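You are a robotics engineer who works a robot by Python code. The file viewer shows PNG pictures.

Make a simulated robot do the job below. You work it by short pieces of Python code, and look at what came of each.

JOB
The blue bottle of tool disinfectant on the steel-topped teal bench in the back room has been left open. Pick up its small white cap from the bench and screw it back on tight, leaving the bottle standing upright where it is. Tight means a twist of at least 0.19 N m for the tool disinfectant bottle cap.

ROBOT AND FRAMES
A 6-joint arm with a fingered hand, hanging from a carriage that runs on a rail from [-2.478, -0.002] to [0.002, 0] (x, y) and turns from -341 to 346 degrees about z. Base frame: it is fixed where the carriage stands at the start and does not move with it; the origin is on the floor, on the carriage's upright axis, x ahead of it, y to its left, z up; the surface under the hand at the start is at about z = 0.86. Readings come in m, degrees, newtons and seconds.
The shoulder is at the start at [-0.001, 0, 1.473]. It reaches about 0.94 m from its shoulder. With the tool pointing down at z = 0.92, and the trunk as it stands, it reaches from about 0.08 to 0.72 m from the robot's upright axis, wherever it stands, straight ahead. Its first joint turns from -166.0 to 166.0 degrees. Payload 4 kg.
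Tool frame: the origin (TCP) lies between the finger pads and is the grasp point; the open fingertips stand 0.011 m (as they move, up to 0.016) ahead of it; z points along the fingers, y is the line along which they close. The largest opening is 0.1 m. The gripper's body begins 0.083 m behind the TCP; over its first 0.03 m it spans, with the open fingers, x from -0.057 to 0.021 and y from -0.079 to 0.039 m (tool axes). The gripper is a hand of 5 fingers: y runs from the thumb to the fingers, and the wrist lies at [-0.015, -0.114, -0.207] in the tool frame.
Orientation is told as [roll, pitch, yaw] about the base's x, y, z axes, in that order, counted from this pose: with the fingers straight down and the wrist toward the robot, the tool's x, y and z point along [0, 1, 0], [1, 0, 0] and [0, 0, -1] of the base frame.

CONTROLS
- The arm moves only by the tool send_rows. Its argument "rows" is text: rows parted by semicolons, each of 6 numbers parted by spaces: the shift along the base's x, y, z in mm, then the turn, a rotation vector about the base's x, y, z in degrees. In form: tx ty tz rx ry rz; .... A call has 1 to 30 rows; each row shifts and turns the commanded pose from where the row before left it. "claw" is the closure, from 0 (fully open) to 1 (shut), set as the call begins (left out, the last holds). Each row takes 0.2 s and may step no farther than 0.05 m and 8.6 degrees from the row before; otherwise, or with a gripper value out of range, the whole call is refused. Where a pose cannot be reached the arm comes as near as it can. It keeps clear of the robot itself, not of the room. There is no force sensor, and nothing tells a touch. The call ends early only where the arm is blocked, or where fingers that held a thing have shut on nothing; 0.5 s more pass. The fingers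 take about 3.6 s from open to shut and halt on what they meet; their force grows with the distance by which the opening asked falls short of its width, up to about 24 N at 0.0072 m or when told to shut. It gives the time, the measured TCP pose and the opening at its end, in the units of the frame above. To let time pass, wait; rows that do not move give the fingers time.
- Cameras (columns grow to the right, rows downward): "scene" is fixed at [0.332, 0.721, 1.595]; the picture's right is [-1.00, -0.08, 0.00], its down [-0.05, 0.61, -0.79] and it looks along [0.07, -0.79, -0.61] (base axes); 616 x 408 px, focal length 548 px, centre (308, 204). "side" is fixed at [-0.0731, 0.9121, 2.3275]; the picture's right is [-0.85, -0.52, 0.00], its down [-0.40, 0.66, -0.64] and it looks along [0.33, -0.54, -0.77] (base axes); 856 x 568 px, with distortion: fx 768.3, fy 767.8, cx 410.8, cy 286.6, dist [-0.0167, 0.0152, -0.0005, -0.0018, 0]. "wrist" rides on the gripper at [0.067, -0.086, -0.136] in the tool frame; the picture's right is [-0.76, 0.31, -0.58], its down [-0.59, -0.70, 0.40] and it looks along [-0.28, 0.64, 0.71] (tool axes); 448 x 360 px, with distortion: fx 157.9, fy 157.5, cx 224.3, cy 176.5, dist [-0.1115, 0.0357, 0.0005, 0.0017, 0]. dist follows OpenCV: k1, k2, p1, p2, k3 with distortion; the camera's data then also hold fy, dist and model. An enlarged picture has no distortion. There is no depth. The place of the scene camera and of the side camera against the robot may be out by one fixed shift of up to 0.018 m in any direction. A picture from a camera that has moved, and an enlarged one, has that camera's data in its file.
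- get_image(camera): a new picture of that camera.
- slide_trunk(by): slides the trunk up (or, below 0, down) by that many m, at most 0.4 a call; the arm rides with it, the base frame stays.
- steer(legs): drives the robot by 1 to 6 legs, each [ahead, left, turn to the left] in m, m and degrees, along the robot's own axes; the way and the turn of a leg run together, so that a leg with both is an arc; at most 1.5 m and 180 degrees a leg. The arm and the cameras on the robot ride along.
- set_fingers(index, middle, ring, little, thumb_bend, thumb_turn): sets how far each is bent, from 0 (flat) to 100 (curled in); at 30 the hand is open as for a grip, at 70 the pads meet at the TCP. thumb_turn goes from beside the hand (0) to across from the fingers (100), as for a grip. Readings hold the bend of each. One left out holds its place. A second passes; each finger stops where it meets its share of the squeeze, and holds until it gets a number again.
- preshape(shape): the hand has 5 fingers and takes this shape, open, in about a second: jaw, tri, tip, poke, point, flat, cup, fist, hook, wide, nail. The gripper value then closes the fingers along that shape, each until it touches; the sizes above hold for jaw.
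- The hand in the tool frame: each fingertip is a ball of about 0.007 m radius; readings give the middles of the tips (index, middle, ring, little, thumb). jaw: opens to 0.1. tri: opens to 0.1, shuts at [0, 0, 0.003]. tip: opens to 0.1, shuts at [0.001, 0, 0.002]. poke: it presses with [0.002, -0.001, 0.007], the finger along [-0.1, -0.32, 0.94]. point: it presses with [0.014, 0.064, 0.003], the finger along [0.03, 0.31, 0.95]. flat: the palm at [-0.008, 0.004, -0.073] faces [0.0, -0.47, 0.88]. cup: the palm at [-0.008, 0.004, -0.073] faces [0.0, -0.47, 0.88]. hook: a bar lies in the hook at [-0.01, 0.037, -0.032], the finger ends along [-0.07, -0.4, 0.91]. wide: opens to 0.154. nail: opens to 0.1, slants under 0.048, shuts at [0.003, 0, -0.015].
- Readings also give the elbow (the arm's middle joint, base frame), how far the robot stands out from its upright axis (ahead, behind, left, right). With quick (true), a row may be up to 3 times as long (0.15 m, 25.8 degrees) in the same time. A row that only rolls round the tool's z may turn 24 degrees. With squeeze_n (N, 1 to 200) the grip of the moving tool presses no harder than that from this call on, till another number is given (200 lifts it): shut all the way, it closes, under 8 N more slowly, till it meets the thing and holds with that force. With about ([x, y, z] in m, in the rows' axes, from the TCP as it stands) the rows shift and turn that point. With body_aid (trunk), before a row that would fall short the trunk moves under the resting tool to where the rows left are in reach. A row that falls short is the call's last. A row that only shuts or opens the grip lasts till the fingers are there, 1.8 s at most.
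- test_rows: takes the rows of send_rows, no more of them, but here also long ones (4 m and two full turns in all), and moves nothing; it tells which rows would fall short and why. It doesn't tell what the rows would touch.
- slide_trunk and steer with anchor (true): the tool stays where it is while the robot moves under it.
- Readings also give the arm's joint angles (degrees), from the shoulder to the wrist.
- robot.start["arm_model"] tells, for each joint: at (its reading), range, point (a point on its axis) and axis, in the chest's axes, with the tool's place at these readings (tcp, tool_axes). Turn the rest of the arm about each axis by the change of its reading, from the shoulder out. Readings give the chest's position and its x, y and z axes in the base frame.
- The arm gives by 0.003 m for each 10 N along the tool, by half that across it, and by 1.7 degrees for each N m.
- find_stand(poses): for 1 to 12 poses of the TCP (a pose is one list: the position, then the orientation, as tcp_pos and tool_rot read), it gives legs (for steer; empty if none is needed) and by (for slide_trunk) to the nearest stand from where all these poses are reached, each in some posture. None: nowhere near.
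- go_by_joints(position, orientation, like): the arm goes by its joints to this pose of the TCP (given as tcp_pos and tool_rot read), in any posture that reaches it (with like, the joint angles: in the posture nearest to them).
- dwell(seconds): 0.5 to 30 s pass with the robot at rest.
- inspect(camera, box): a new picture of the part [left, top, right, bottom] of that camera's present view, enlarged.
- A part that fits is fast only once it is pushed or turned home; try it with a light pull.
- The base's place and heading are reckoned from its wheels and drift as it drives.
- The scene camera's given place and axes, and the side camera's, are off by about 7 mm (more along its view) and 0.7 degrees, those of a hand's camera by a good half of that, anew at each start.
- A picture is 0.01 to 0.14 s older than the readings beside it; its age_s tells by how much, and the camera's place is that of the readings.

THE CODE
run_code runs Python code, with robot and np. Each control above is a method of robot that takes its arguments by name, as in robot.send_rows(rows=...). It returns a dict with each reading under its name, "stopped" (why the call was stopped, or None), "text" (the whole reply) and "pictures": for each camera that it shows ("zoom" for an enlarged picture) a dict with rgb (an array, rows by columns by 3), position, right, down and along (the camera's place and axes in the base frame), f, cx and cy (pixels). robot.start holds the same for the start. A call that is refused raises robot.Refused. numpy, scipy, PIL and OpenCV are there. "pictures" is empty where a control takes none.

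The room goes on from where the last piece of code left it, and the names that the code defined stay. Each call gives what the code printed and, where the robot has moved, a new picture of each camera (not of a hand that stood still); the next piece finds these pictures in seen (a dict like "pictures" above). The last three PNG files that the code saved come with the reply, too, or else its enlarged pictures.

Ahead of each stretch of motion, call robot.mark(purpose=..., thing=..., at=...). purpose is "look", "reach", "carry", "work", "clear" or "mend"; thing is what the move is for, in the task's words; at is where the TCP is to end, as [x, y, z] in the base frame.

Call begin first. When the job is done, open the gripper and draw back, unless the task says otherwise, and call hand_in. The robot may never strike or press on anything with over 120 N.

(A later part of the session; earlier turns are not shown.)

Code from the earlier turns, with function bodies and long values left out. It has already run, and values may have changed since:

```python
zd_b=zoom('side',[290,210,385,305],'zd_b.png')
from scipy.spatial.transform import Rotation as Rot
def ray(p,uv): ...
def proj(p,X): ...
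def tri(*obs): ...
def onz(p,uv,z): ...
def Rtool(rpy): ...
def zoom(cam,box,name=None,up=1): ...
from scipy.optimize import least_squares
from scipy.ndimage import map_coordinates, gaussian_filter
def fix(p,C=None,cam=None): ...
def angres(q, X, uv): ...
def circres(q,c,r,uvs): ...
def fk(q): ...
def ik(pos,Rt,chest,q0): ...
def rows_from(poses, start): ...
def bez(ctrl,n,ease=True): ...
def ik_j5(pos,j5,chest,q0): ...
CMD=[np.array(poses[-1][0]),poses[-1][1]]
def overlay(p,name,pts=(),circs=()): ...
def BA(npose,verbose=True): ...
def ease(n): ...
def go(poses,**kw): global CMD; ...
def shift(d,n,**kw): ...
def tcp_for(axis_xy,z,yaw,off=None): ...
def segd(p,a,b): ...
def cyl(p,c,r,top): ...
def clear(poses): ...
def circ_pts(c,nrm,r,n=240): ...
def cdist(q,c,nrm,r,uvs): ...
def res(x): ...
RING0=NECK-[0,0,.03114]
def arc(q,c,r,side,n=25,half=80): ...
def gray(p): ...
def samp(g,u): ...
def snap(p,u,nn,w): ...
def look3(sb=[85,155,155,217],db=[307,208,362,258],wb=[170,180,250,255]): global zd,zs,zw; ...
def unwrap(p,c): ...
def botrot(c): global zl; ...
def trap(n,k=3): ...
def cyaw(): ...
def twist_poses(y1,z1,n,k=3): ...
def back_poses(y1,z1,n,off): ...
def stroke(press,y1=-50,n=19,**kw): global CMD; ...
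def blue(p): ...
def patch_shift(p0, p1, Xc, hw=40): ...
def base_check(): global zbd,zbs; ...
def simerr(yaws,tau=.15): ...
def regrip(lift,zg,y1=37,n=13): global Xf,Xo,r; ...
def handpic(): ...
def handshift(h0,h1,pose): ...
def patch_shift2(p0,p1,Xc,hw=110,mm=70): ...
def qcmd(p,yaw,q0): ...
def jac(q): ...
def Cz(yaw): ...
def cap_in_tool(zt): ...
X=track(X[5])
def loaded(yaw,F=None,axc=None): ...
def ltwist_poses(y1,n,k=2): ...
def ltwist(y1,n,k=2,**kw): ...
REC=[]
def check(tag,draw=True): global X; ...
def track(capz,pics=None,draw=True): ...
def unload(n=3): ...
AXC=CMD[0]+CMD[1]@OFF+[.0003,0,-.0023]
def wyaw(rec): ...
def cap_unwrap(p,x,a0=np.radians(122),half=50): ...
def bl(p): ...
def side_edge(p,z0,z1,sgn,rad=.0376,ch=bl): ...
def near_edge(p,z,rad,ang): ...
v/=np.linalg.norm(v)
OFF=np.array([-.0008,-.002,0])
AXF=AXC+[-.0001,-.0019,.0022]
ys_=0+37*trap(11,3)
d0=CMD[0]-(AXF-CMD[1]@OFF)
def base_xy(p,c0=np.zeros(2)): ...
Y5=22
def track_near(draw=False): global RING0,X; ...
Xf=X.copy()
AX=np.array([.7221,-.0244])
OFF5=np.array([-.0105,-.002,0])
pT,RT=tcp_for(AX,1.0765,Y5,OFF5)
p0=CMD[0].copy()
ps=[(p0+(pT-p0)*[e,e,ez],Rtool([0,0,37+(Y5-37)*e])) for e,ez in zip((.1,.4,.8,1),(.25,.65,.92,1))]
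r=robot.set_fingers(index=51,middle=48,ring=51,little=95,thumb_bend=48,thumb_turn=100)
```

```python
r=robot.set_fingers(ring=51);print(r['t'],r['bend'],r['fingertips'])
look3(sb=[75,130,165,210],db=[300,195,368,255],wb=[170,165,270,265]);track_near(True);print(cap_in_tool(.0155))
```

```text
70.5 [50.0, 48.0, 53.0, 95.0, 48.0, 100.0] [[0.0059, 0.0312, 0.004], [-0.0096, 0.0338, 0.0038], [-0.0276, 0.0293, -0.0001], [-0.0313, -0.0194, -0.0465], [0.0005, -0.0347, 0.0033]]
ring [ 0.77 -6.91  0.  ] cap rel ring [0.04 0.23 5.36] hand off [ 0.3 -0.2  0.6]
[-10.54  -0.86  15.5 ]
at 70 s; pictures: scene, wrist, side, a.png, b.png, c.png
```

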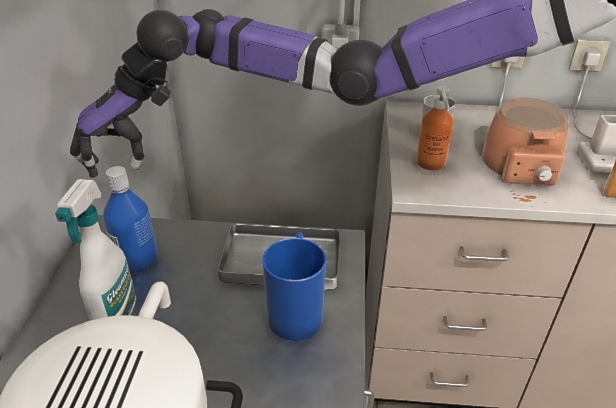

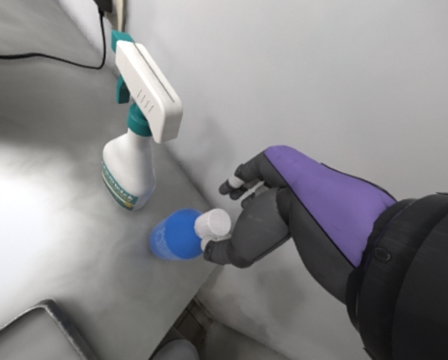

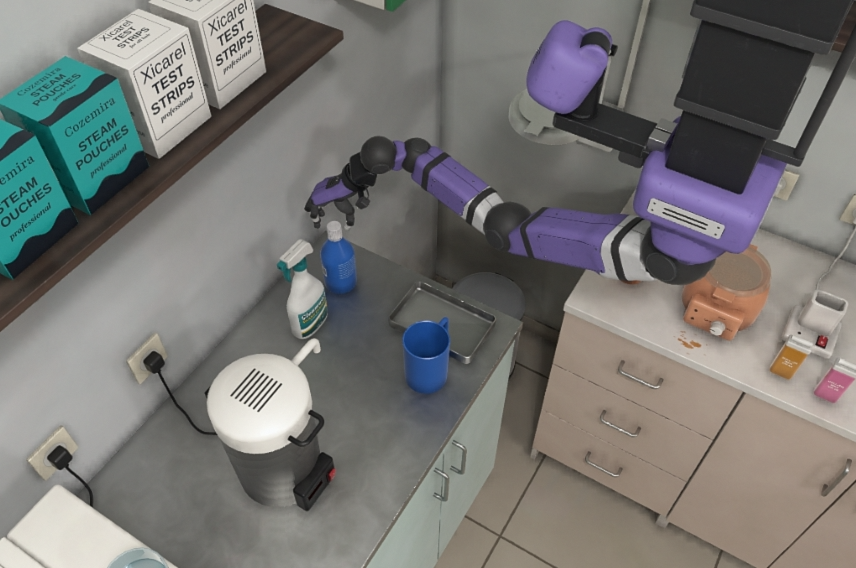

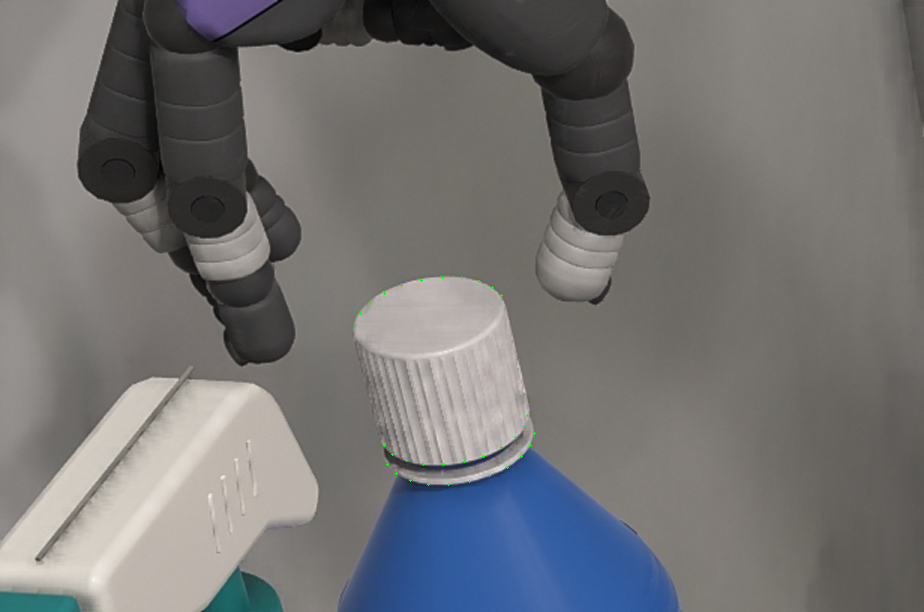

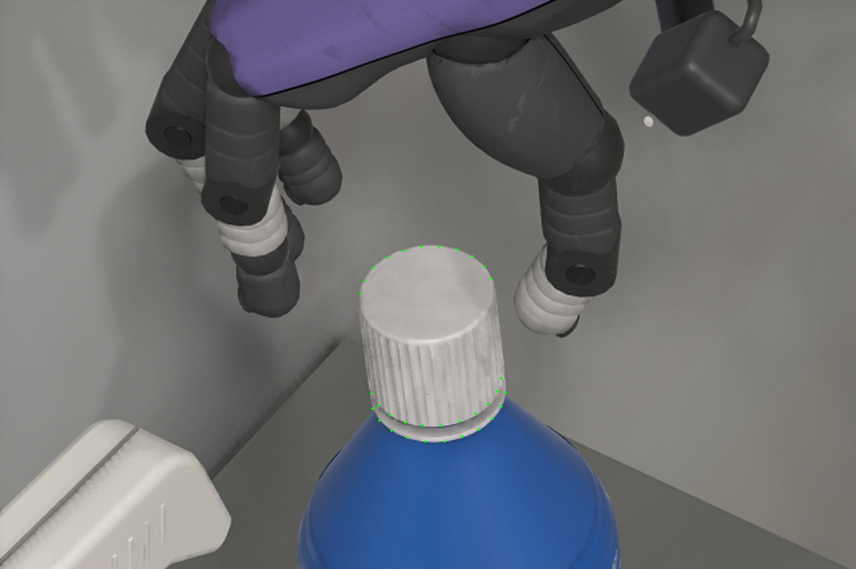

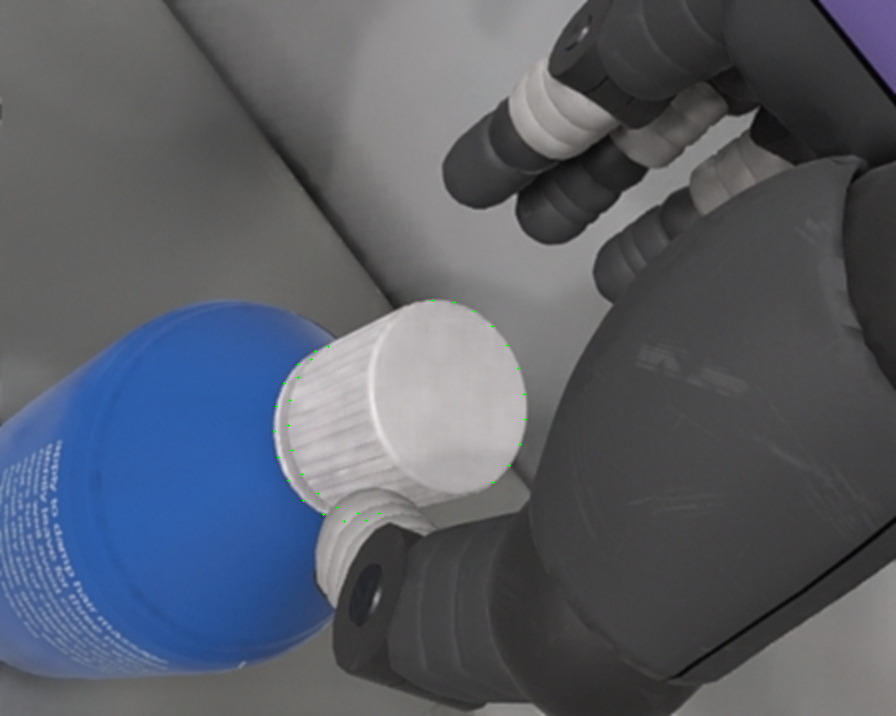

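```python
r=shift([0,0,1.054-CMD[0][2]],4);print(r['shape'],r['bend'])
def check(tag,draw=True):
    look3(wb=[175,180,255,255]);track_near(draw);
    global zl
    zl=zoom('side',[290,210,385,305]);bxy=base_xy(zl,X[:2]-RING0[:2]-[.0004,0])
    rg=X[:2]-RING0[:2];b=botrot(np.r_[RING0[:2]+.6*(bxy+[.00045,0])+.4*rg,0])
    w=dict(robot.get_image(camera='wrist')['pictures']['wrist'],cam='wrist')
    REC.append(dict(tag=tag,r=r,cmd=[CMD[0].copy(),CMD[1].copy()],X=X.copy(),b=b,base=bxy,zs=zs,zd=zd,zw=zw,zl=zl,w=w,
        wz=[zoom('wrist',bx) for bx in ([0,0,225,180],[0,180,225,360],[223,0,448,180])],
        wf=[zoom('wrist',bx) for bx in ([45,75,157,165],[25,160,137,250],[170,270,282,360],[20,270,132,360],[0,0,112,90])],H=handpic()))
    print(tag,'base',(bxy*1000).round(2),'lean',((rg-bxy)*1000-[.4,0]).round(2),'give mm',((np.array(r['tcp_pos'])-CMD[0])*1000).round(1),'rot err',wyaw(REC[-1]),'cap in tool',cap_in_tool(-.009))
    print('   bend',r['bend'],'tips',[r['fingertips'][i] for i in (0,1,2,4)],'chest',r['chest axes'][2])
check('open5',False);Xf=X.copy()
r=robot.set_fingers(index=68,middle=62,ring=69,thumb_bend=65)
check('grip5')
```

```text
stopped None | t 71.8 tcp [0.7198, -0.0141, 1.0544] rot [0.0, -0.1, 21.7] open 0.0516 | cmd [ 0.72   -0.0139  1.054 ] [ 0.  0. 22.]
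   tips [[0.0059, 0.0312, 0.004], [-0.0096, 0.0338, 0.0038], [0.0005, -0.0347, 0.0033]] q [11.8, 52.8, 0.0, 50.1, -47.0, -62.7, 15.7] chest z 1.4235
fingers [50.0, 48.0, 51.0, 95.0, 48.0, 100.0]
ring [ 0.96 -7.17 -0.12] cap rel ring [-0.04 -0.05  5.24] hand off [ 0.2 -1.  -0.6]
bottle turned deg 8.75 dz 0.0 match 0.98
open5 base [ 0.55 -7.18] lean [0.01 0.01] give mm [-0.2 -0.2  0.4] rot err [ 0.12 -0.22 -0.2 ] cap in tool [-9.12 -0.84 -9.  ]
   bend [50.0, 48.0, 51.0, 95.0, 48.0, 100.0] tips [[0.0059, 0.0312, 0.004], [-0.0096, 0.0338, 0.0038], [-0.0265, 0.0325, 0.0016], [0.0005, -0.0347, 0.0033]] chest [0.0, 0.0001, 1.0]
ring [ 3.59 -6.26  0.03] cap rel ring [0.1  0.32 5.45] hand off [ 0.1 -1.2 -0.5]
bottle turned deg 4.75 dz 0.5 match 0.96
grip5 base [ 1.73 -5.77] lean [ 1.47 -0.49] give mm [-0.3  0.   0.7] rot err [ 0.12 -0.22 -0.19] cap in tool [-9.09  2.22 -9.  ]
   bend [63.0, 57.0, 66.0, 95.0, 64.0, 100.0] tips [[0.0071, 0.0149, 0.0037], [-0.0108, 0.023, 0.0063], [-0.0283, 0.012, 0.0007], [0.0, -0.0164, 0.004]] chest [0.0, 0.0, 1.0]
at 73 s; pictures: scene, wrist, side, a.png, b.png, c.png
```

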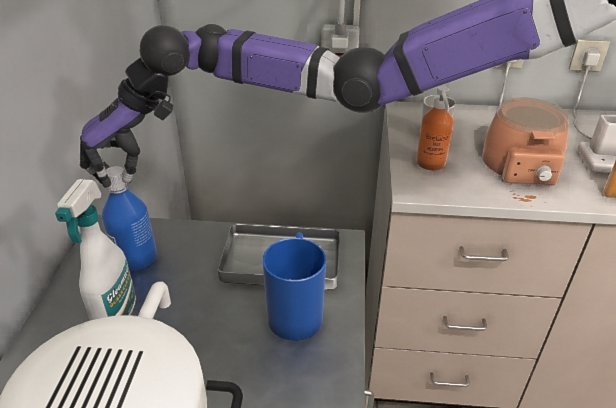

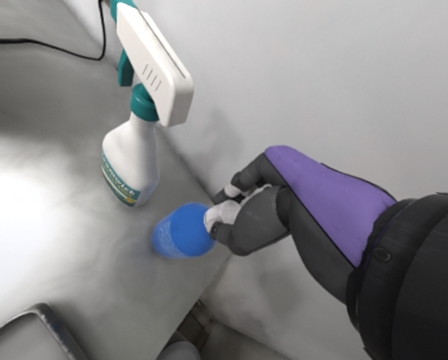

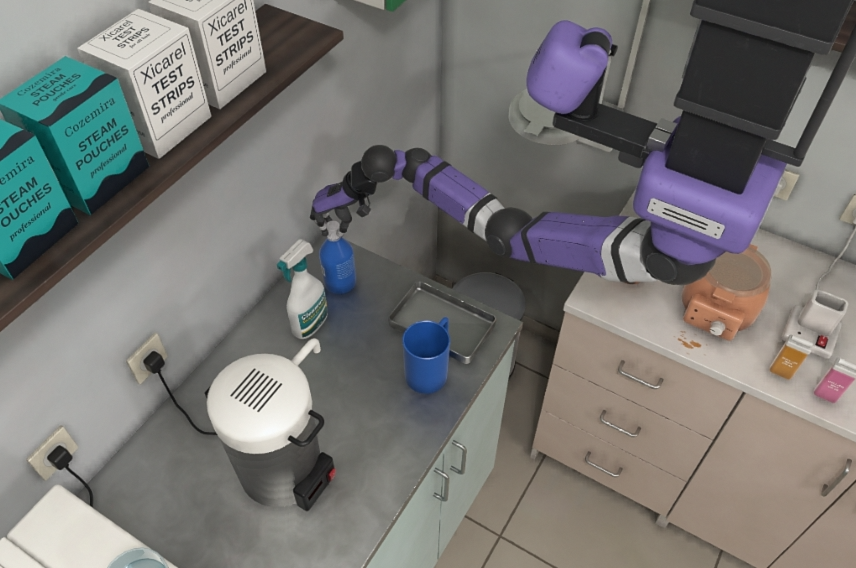

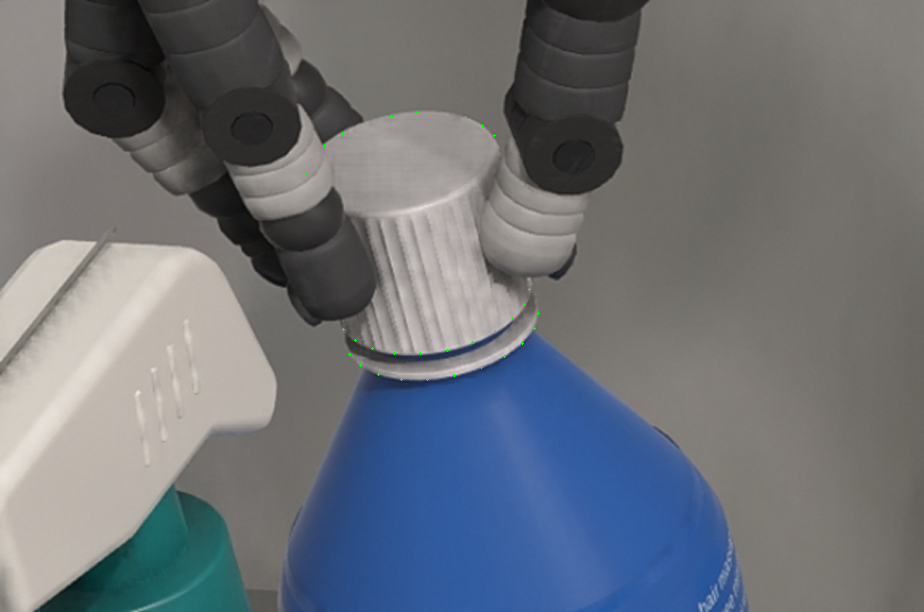

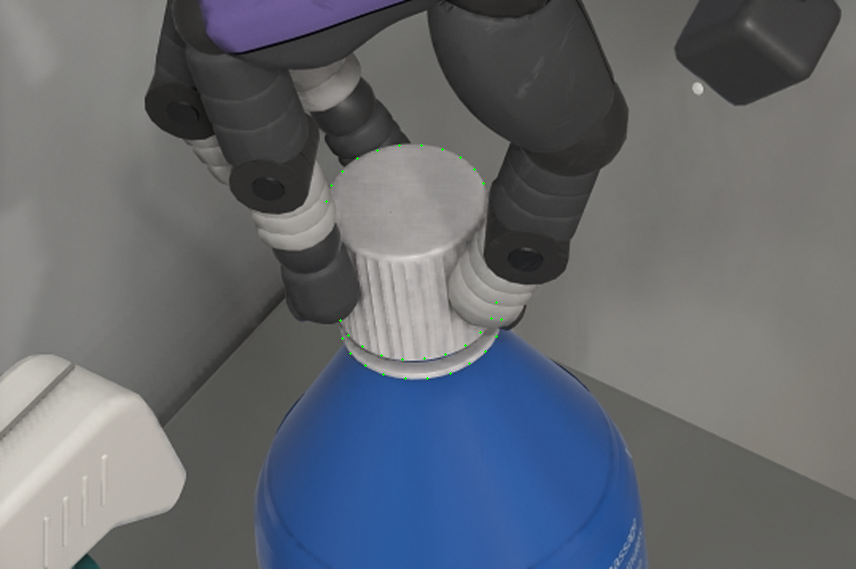

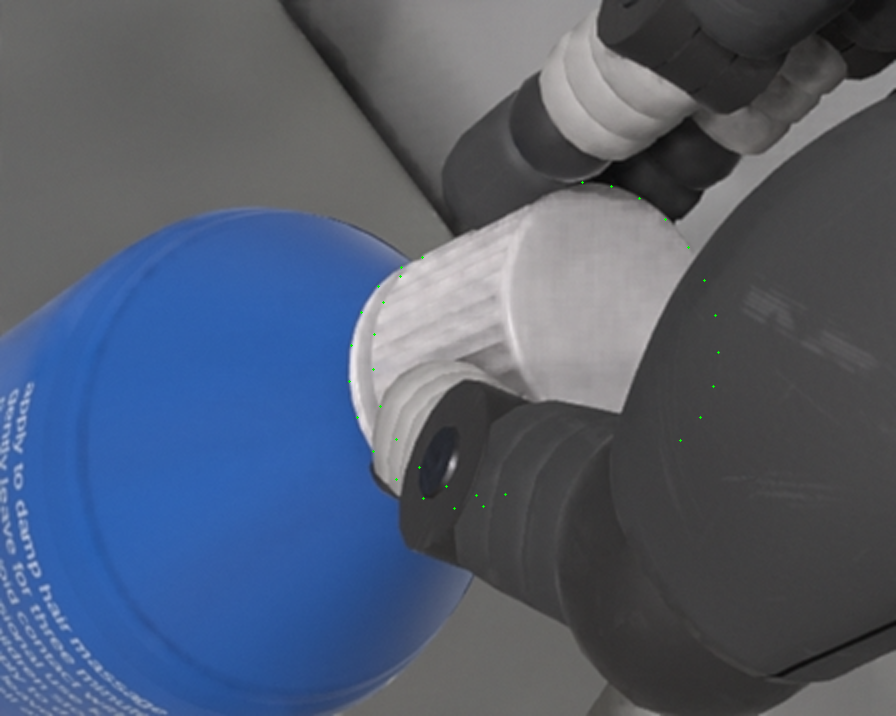

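```python
r=robot.set_fingers(index=69,middle=62,ring=71,thumb_bend=68)
check('grip5b')
```

```text
ring [ 2.06 -7.72 -0.09] cap rel ring [0.56 0.39 5.45] hand off [ 0.3 -1.2 -0.4]
bottle turned deg 1.75 dz 1.0 match 0.94
grip5b base [ 3.97 -8.7 ] lean [-2.31  0.99] give mm [-0.3  0.   0.5] rot err [ 0.13 -0.21 -0.25] cap in tool [-9.64 -0.64 -9.  ]
   bend [66.0, 60.0, 69.0, 95.0, 70.0, 100.0] tips [[0.006, 0.0118, 0.0034], [-0.011, 0.0202, 0.0037], [-0.0282, 0.0092, 0.0006], [0.001, -0.0195, 0.0057]] chest [-0.0001, 0.0, 1.0]
at 75 s; pictures: scene, wrist, side, a.png, b.png, c.png
```

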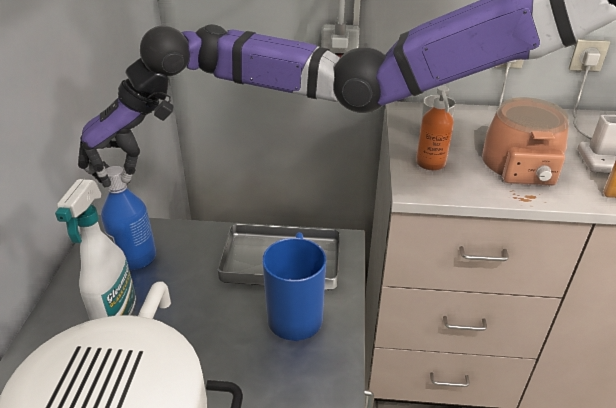

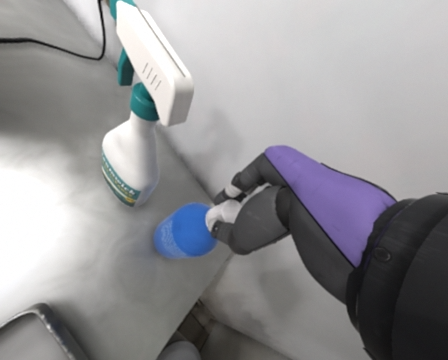

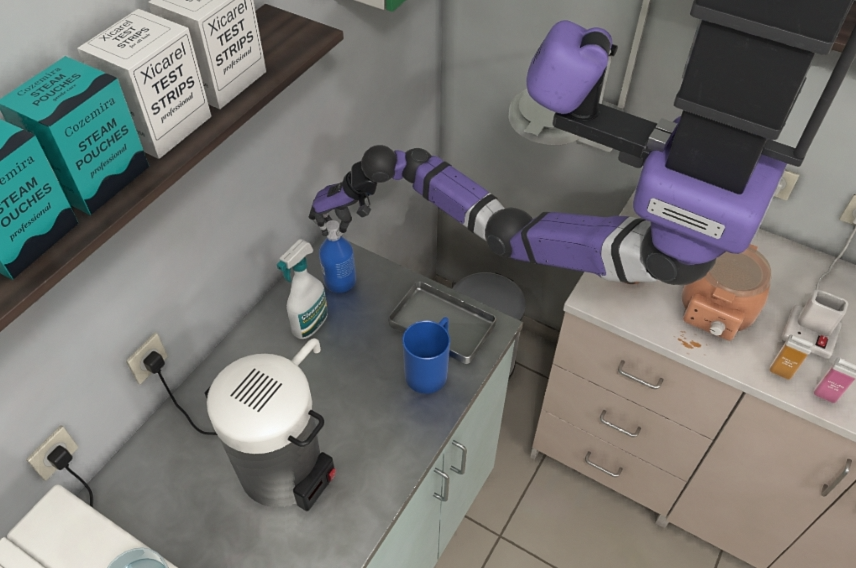

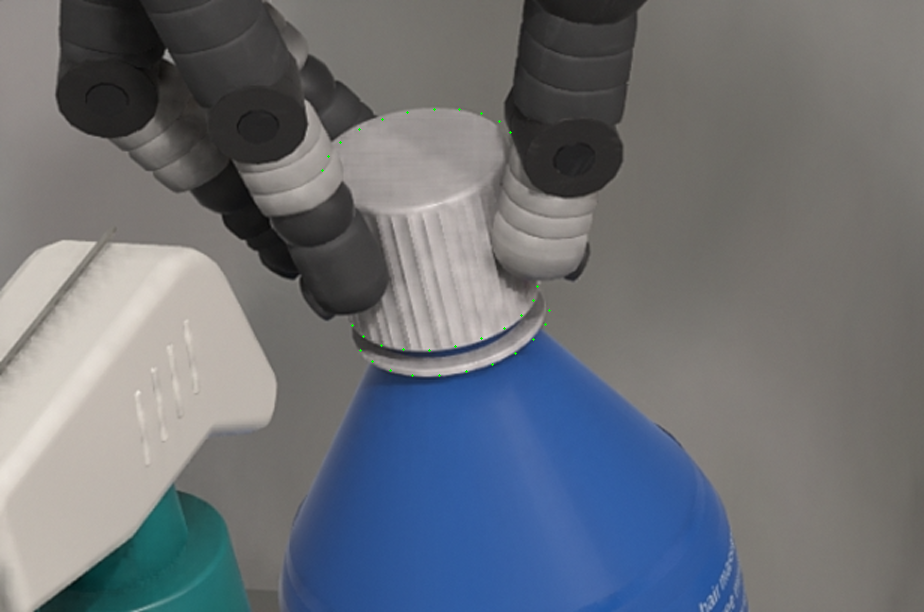

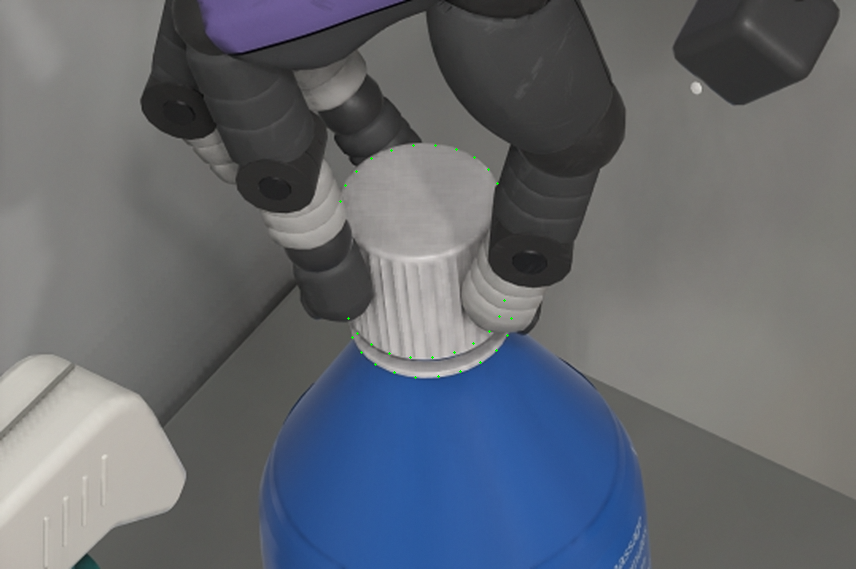

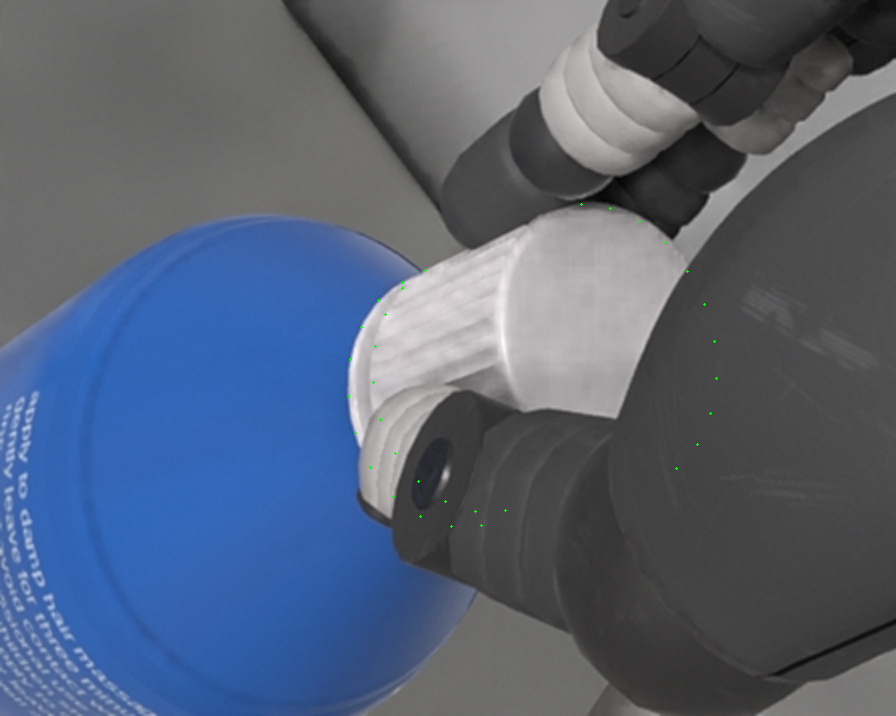

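```python
def move(d,rv,n):
    return go([(CMD[0]+np.array(d)/1000*e,Rot.from_rotvec(np.array(rv,float)*e,degrees=True).as_matrix()@CMD[1]) for e in ease(n)])
PG5=[CMD[0].copy(),CMD[1].copy()]
robot.mark(purpose='work',thing='screw the cap tight on the blue bottle',at=[0.725,-0.015,1.052])
r=move([-4.1,-.5,-15],[0,1.6,0],5)
check('press5')
```

```text
stopped None | t 76.4 tcp [0.7218, -0.0161, 1.0495] rot [0.0, 1.0, 21.7] open 0.0153 | cmd [ 0.7159 -0.0144  1.039 ] [ 0.6   1.48 22.01]
   tips [[0.0066, 0.0127, 0.0039], [-0.0119, 0.0224, 0.0022], [0.0008, -0.0161, 0.0048]] q [11.5, 53.4, 0.0, 48.5, -45.7, -63.3, 14.6] chest z 1.4247
ring [ 4.81 -8.35 -0.45] cap rel ring [0.37 0.48 5.46] hand off [-1.2 -0.4 -0.4]
bottle turned deg 3.25 dz 0.0 match 0.98
press5 base [ 4.04 -8.24] lean [ 0.37 -0.11] give mm [ 5.9 -1.7 10.5] rot err [-0.39 -0.74 -0.27] cap in tool [-12.36   3.48  -9.  ]
   bend [65.0, 59.0, 68.0, 95.0, 69.0, 100.0] tips [[0.0066, 0.0127, 0.0039], [-0.0119, 0.0224, 0.0022], [-0.0278, 0.011, 0.0009], [0.0008, -0.0161, 0.0048]] chest [-0.0012, 0.0002, 1.0]
at 76 s; pictures: scene, wrist, side, a.png, b.png, c.png
```

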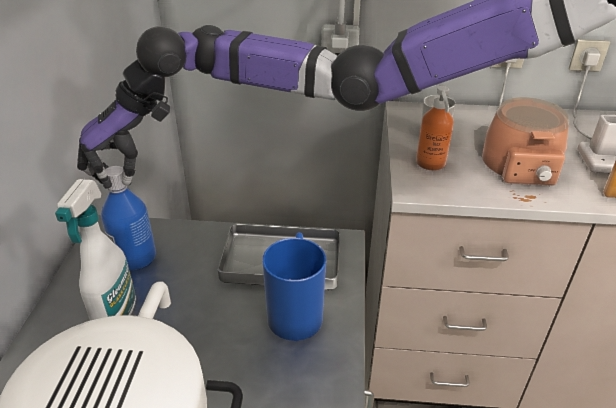

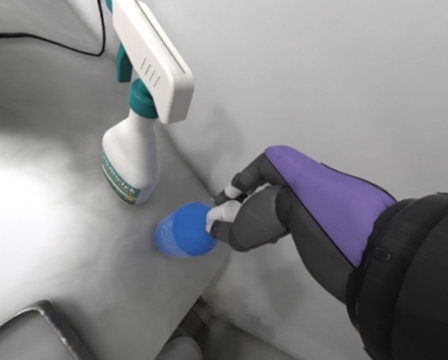

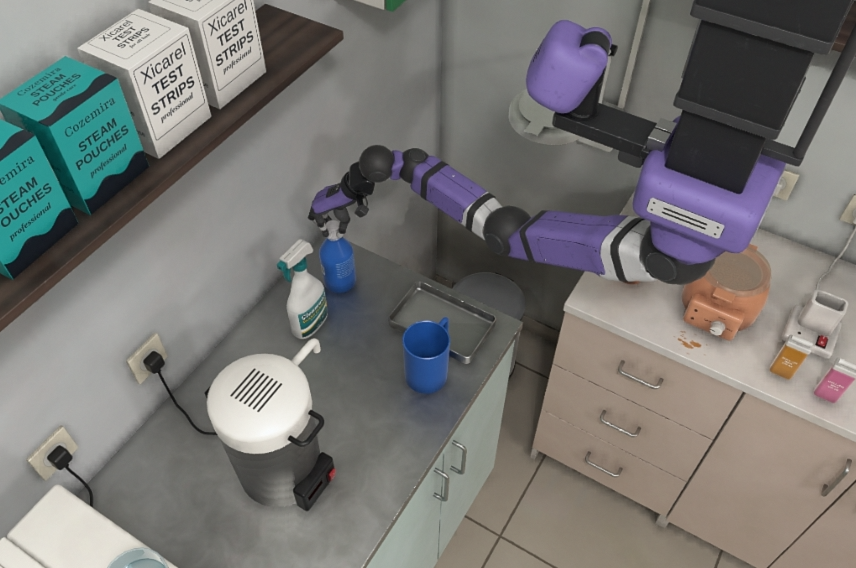

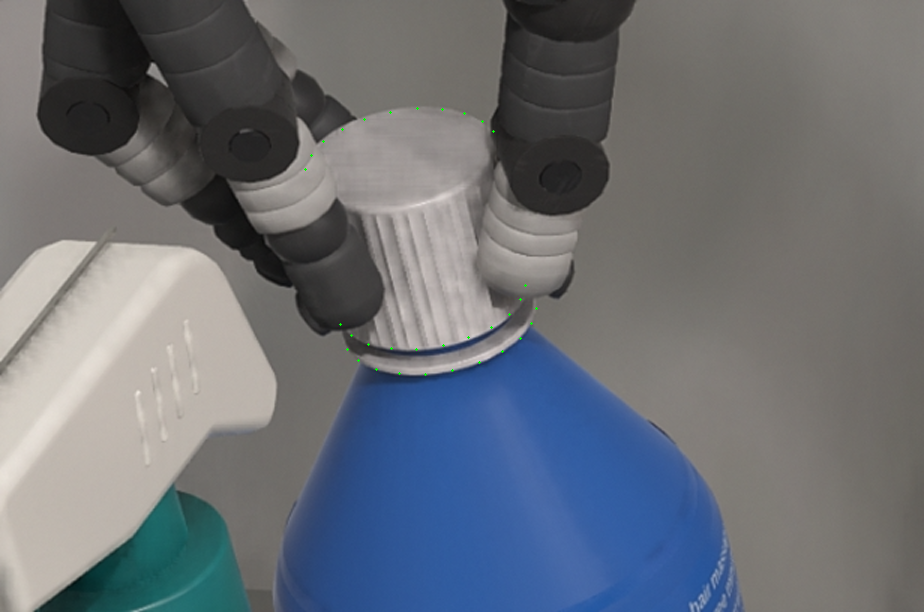

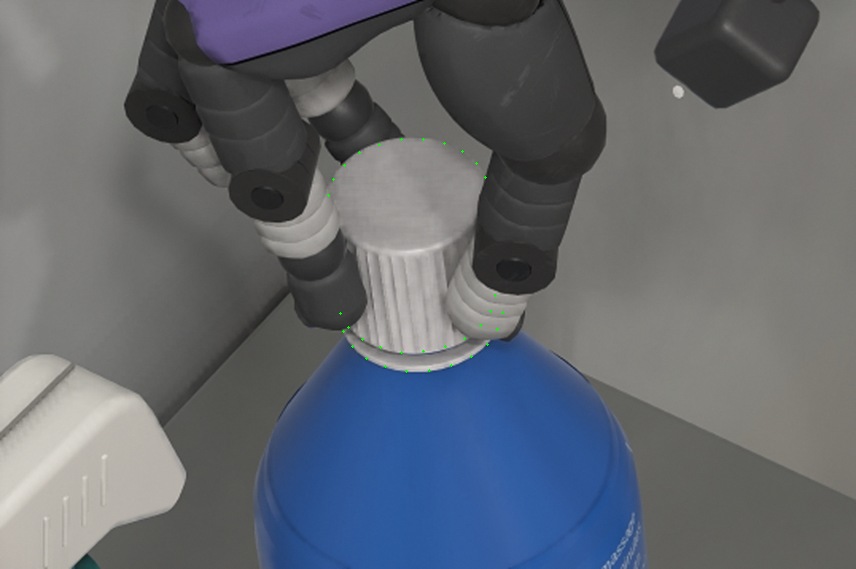

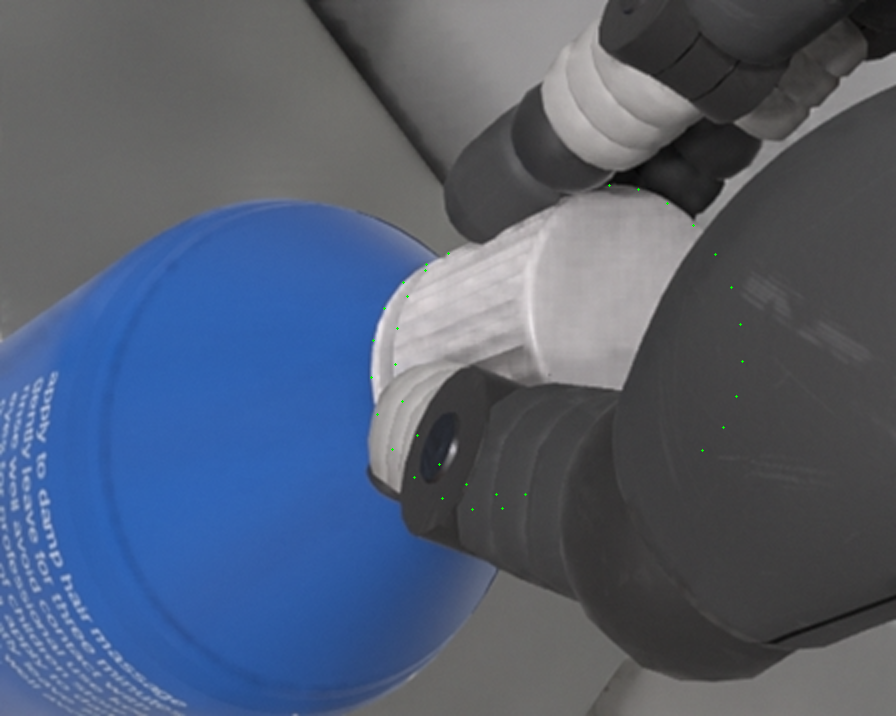

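```python
r=move([-4.4,.3,-9],[0,0,0],4)
check('press5b')
```

```text
stopped None | t 77.6 tcp [0.7197, -0.0133, 1.0438] rot [-0.2, 0.7, 21.9] open 0.0146 | cmd [ 0.7115 -0.0141  1.03  ] [ 0.6   1.48 22.01]
   tips [[0.0057, 0.0114, 0.003], [-0.012, 0.0195, 0.0012], [0.0006, -0.0179, 0.0051]] q [11.4, 52.3, 0.0, 49.4, -44.9, -62.9, 13.7] chest z 1.4227
ring [ 3.58 -7.99 -0.02] cap rel ring [-0.72  0.8   6.08] hand off [-1.   0.5  1.5]
bottle turned deg 3.25 dz -0.5 match 0.98
press5b base [ 3.89 -8.16] lean [-0.71  0.17] give mm [ 8.2  0.8 13.8] rot err [-0.41 -1.04 -0.21] cap in tool [-19.4    7.86  -9.  ]
   bend [67.0, 61.0, 69.0, 95.0, 68.0, 100.0] tips [[0.0057, 0.0114, 0.003], [-0.012, 0.0195, 0.0012], [-0.0284, 0.0098, -0.0002], [0.0006, -0.0179, 0.0051]] chest [-0.0018, -0.0001, 1.0]
at 78 s; pictures: scene, wrist, side, a.png, b.png, c.png
```

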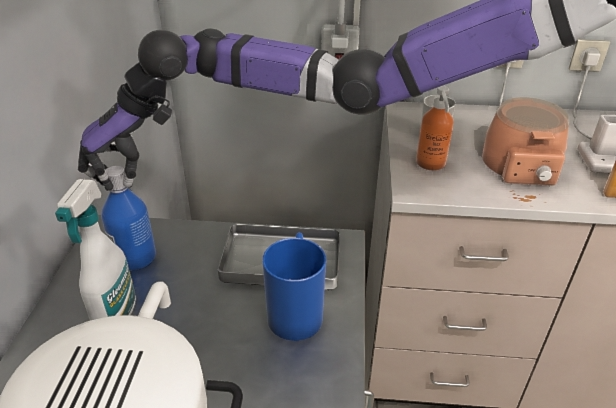

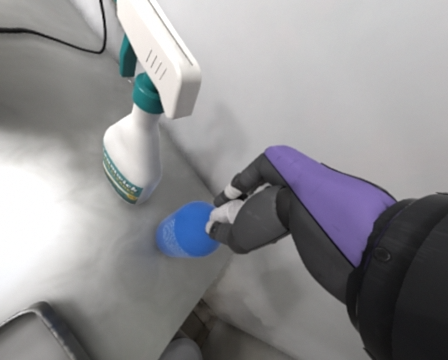

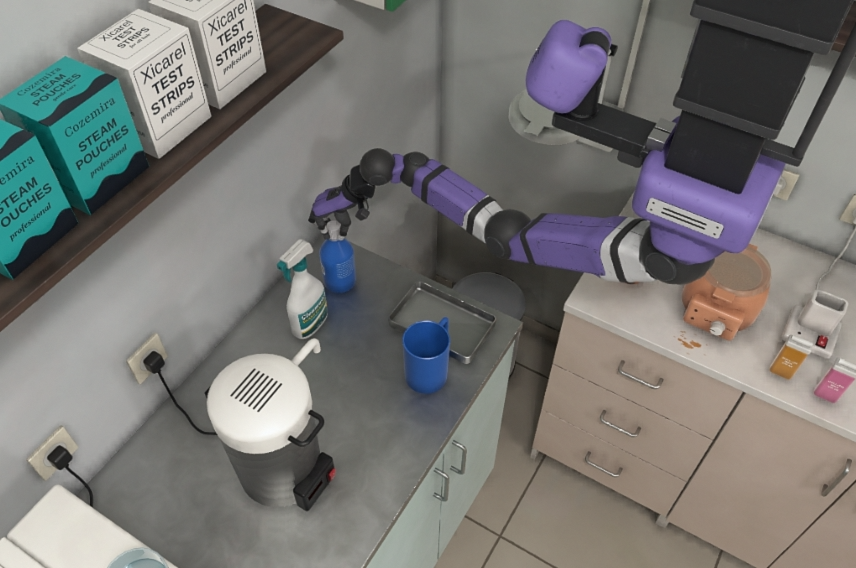

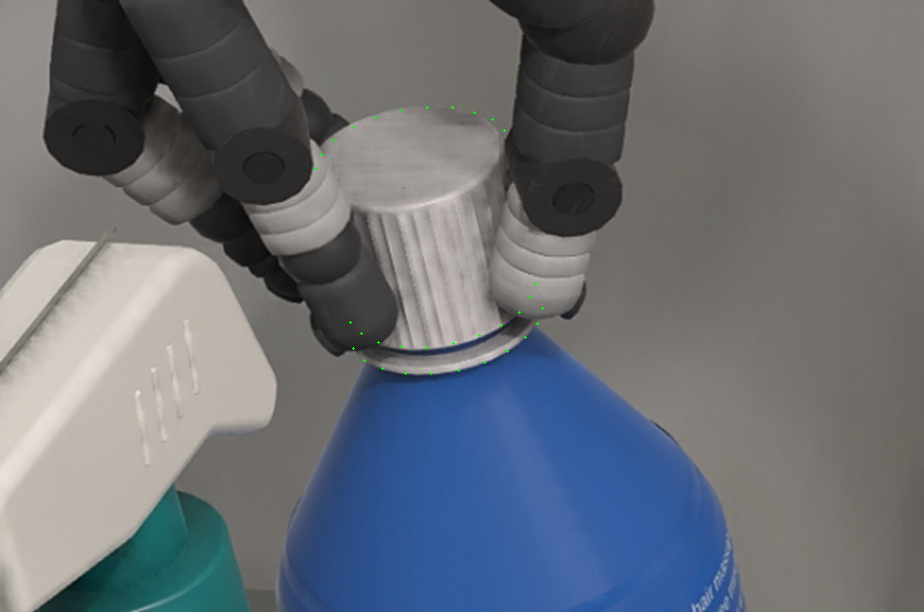

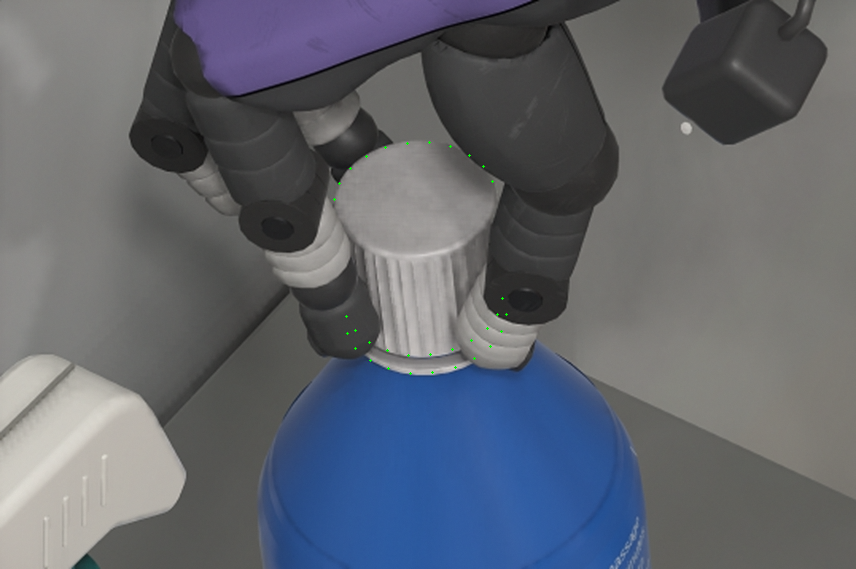

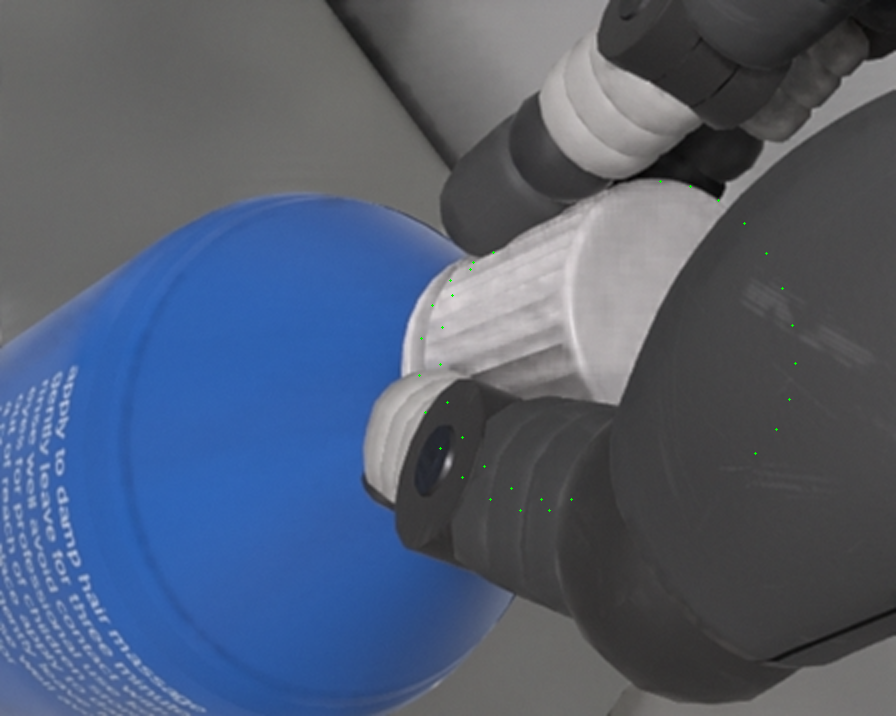

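```python
r=robot.set_fingers(index=73,middle=67,ring=76,thumb_bend=76)
check('squeeze5')
```

```text
ring [ 3.97 -8.17 -0.11] cap rel ring [0.33 0.26 5.36] hand off [ 0.8  0.4 -0.1]
bottle turned deg 2.25 dz 0.0 match 0.99
squeeze5 base [ 3.66 -8.23] lean [-0.09  0.05] give mm [ 8.4  0.  10.6] rot err [-0.5  -1.26 -0.2 ] cap in tool [-20.57  10.91  -9.  ]
   bend [68.0, 58.0, 67.0, 95.0, 63.0, 100.0] tips [[0.0075, 0.011, 0.0032], [-0.0112, 0.0218, 0.0037], [-0.0289, 0.012, -0.0009], [0.0014, -0.0138, 0.002]] chest [-0.0014, 0.0001, 1.0]
at 79 s; pictures: scene, wrist, side, a.png, b.png, c.png
```

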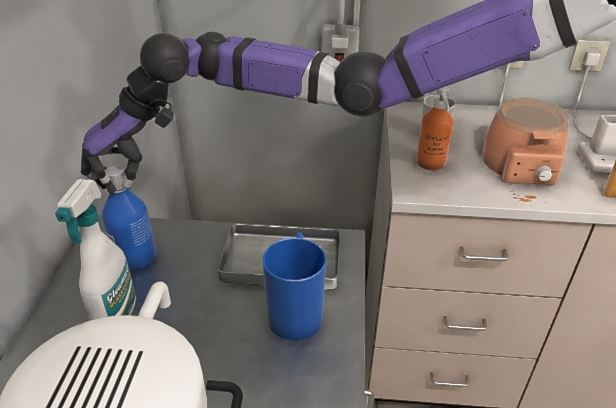

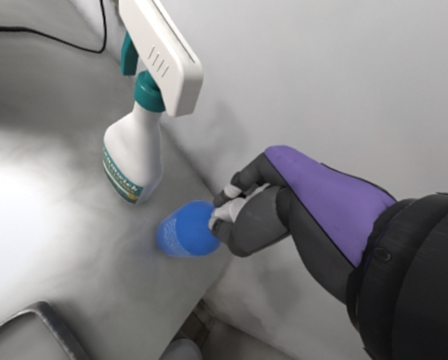

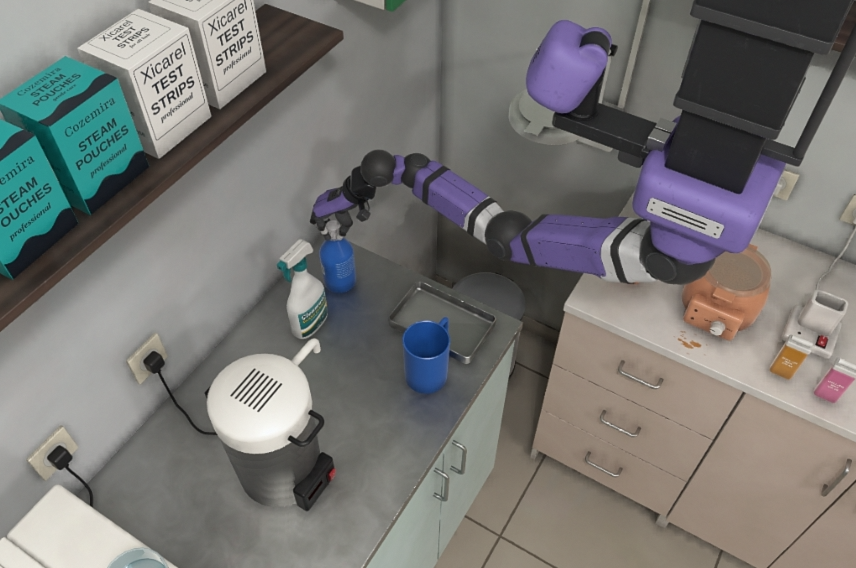

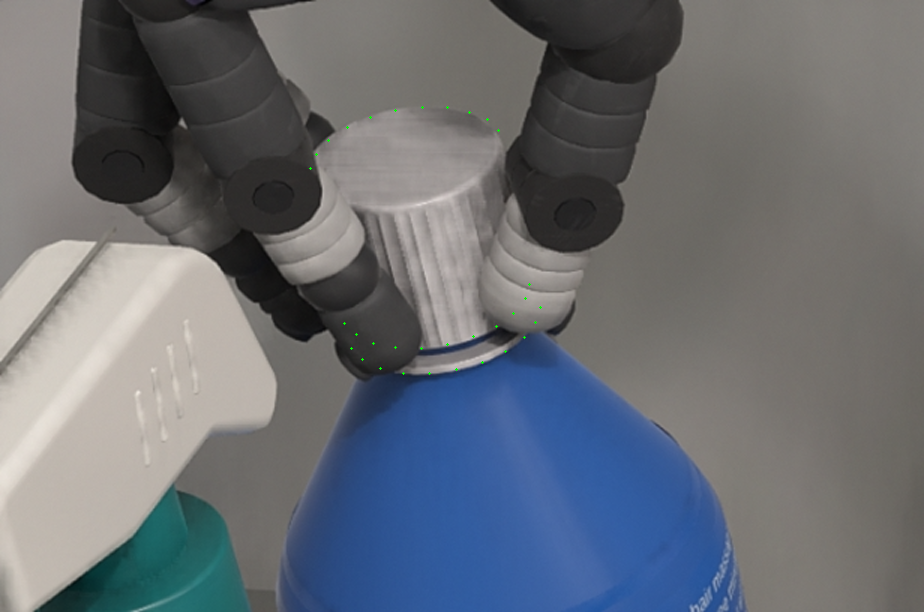

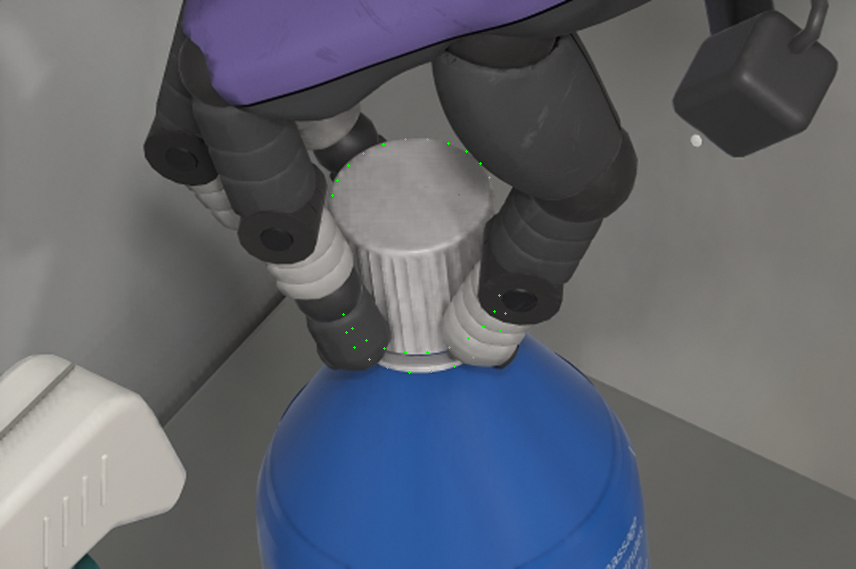

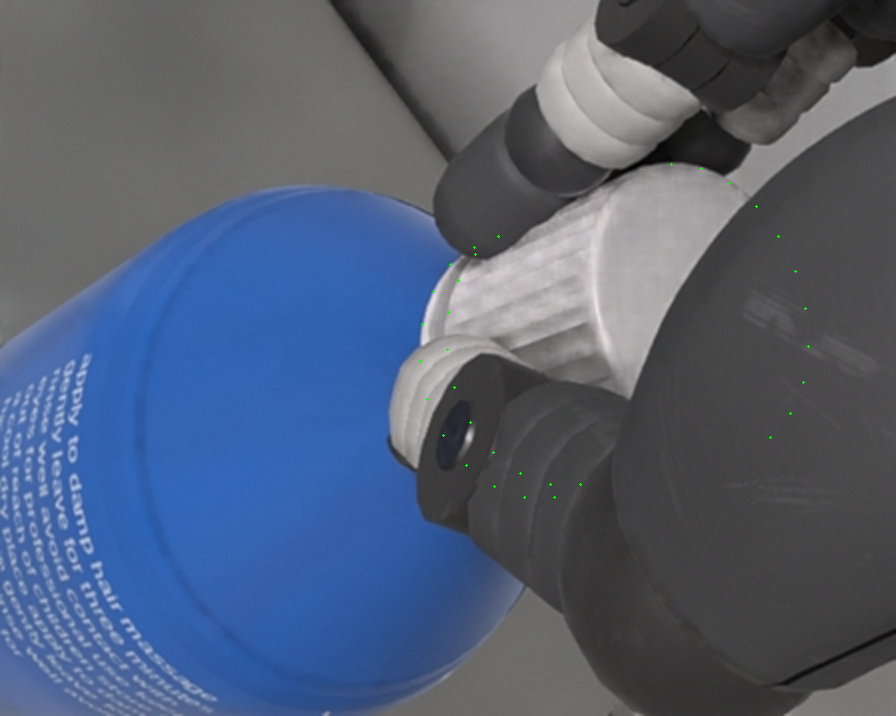

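```python
r=move([-2.2,0,-5],[0,0,0],3)
check('press5c')
```

```text
stopped None | t 79.4 tcp [0.7175, -0.0144, 1.0402] rot [-0.5, 0.2, 21.7] open 0.0104 | cmd [ 0.7093 -0.0141  1.025 ] [ 0.6   1.48 22.01]
   tips [[0.0075, 0.011, 0.0032], [-0.011, 0.0233, 0.0046], [0.0014, -0.0138, 0.002]] q [11.4, 51.2, 0.0, 50.9, -45.0, -62.9, 13.7] chest z 1.423
ring [ 3.92 -8.1  -0.21] cap rel ring [0.49 0.38 5.51] hand off [-0.3 -0.4 -0.6]
bottle turned deg 2.25 dz 0.0 match 0.99
press5c base [ 3.62 -8.17] lean [-0.1   0.06] give mm [ 8.2 -0.3 15.2] rot err [-0.51 -1.52 -0.2 ] cap in tool [-20.96  11.54  -9.  ]
   bend [68.0, 57.0, 67.0, 95.0, 63.0, 100.0] tips [[0.0075, 0.011, 0.0032], [-0.011, 0.0233, 0.0046], [-0.0304, 0.0118, -0.002], [0.0014, -0.0138, 0.002]] chest [-0.0021, 0.0001, 1.0]
at 79 s; pictures: scene, wrist, side, a.png, b.png, c.png
```

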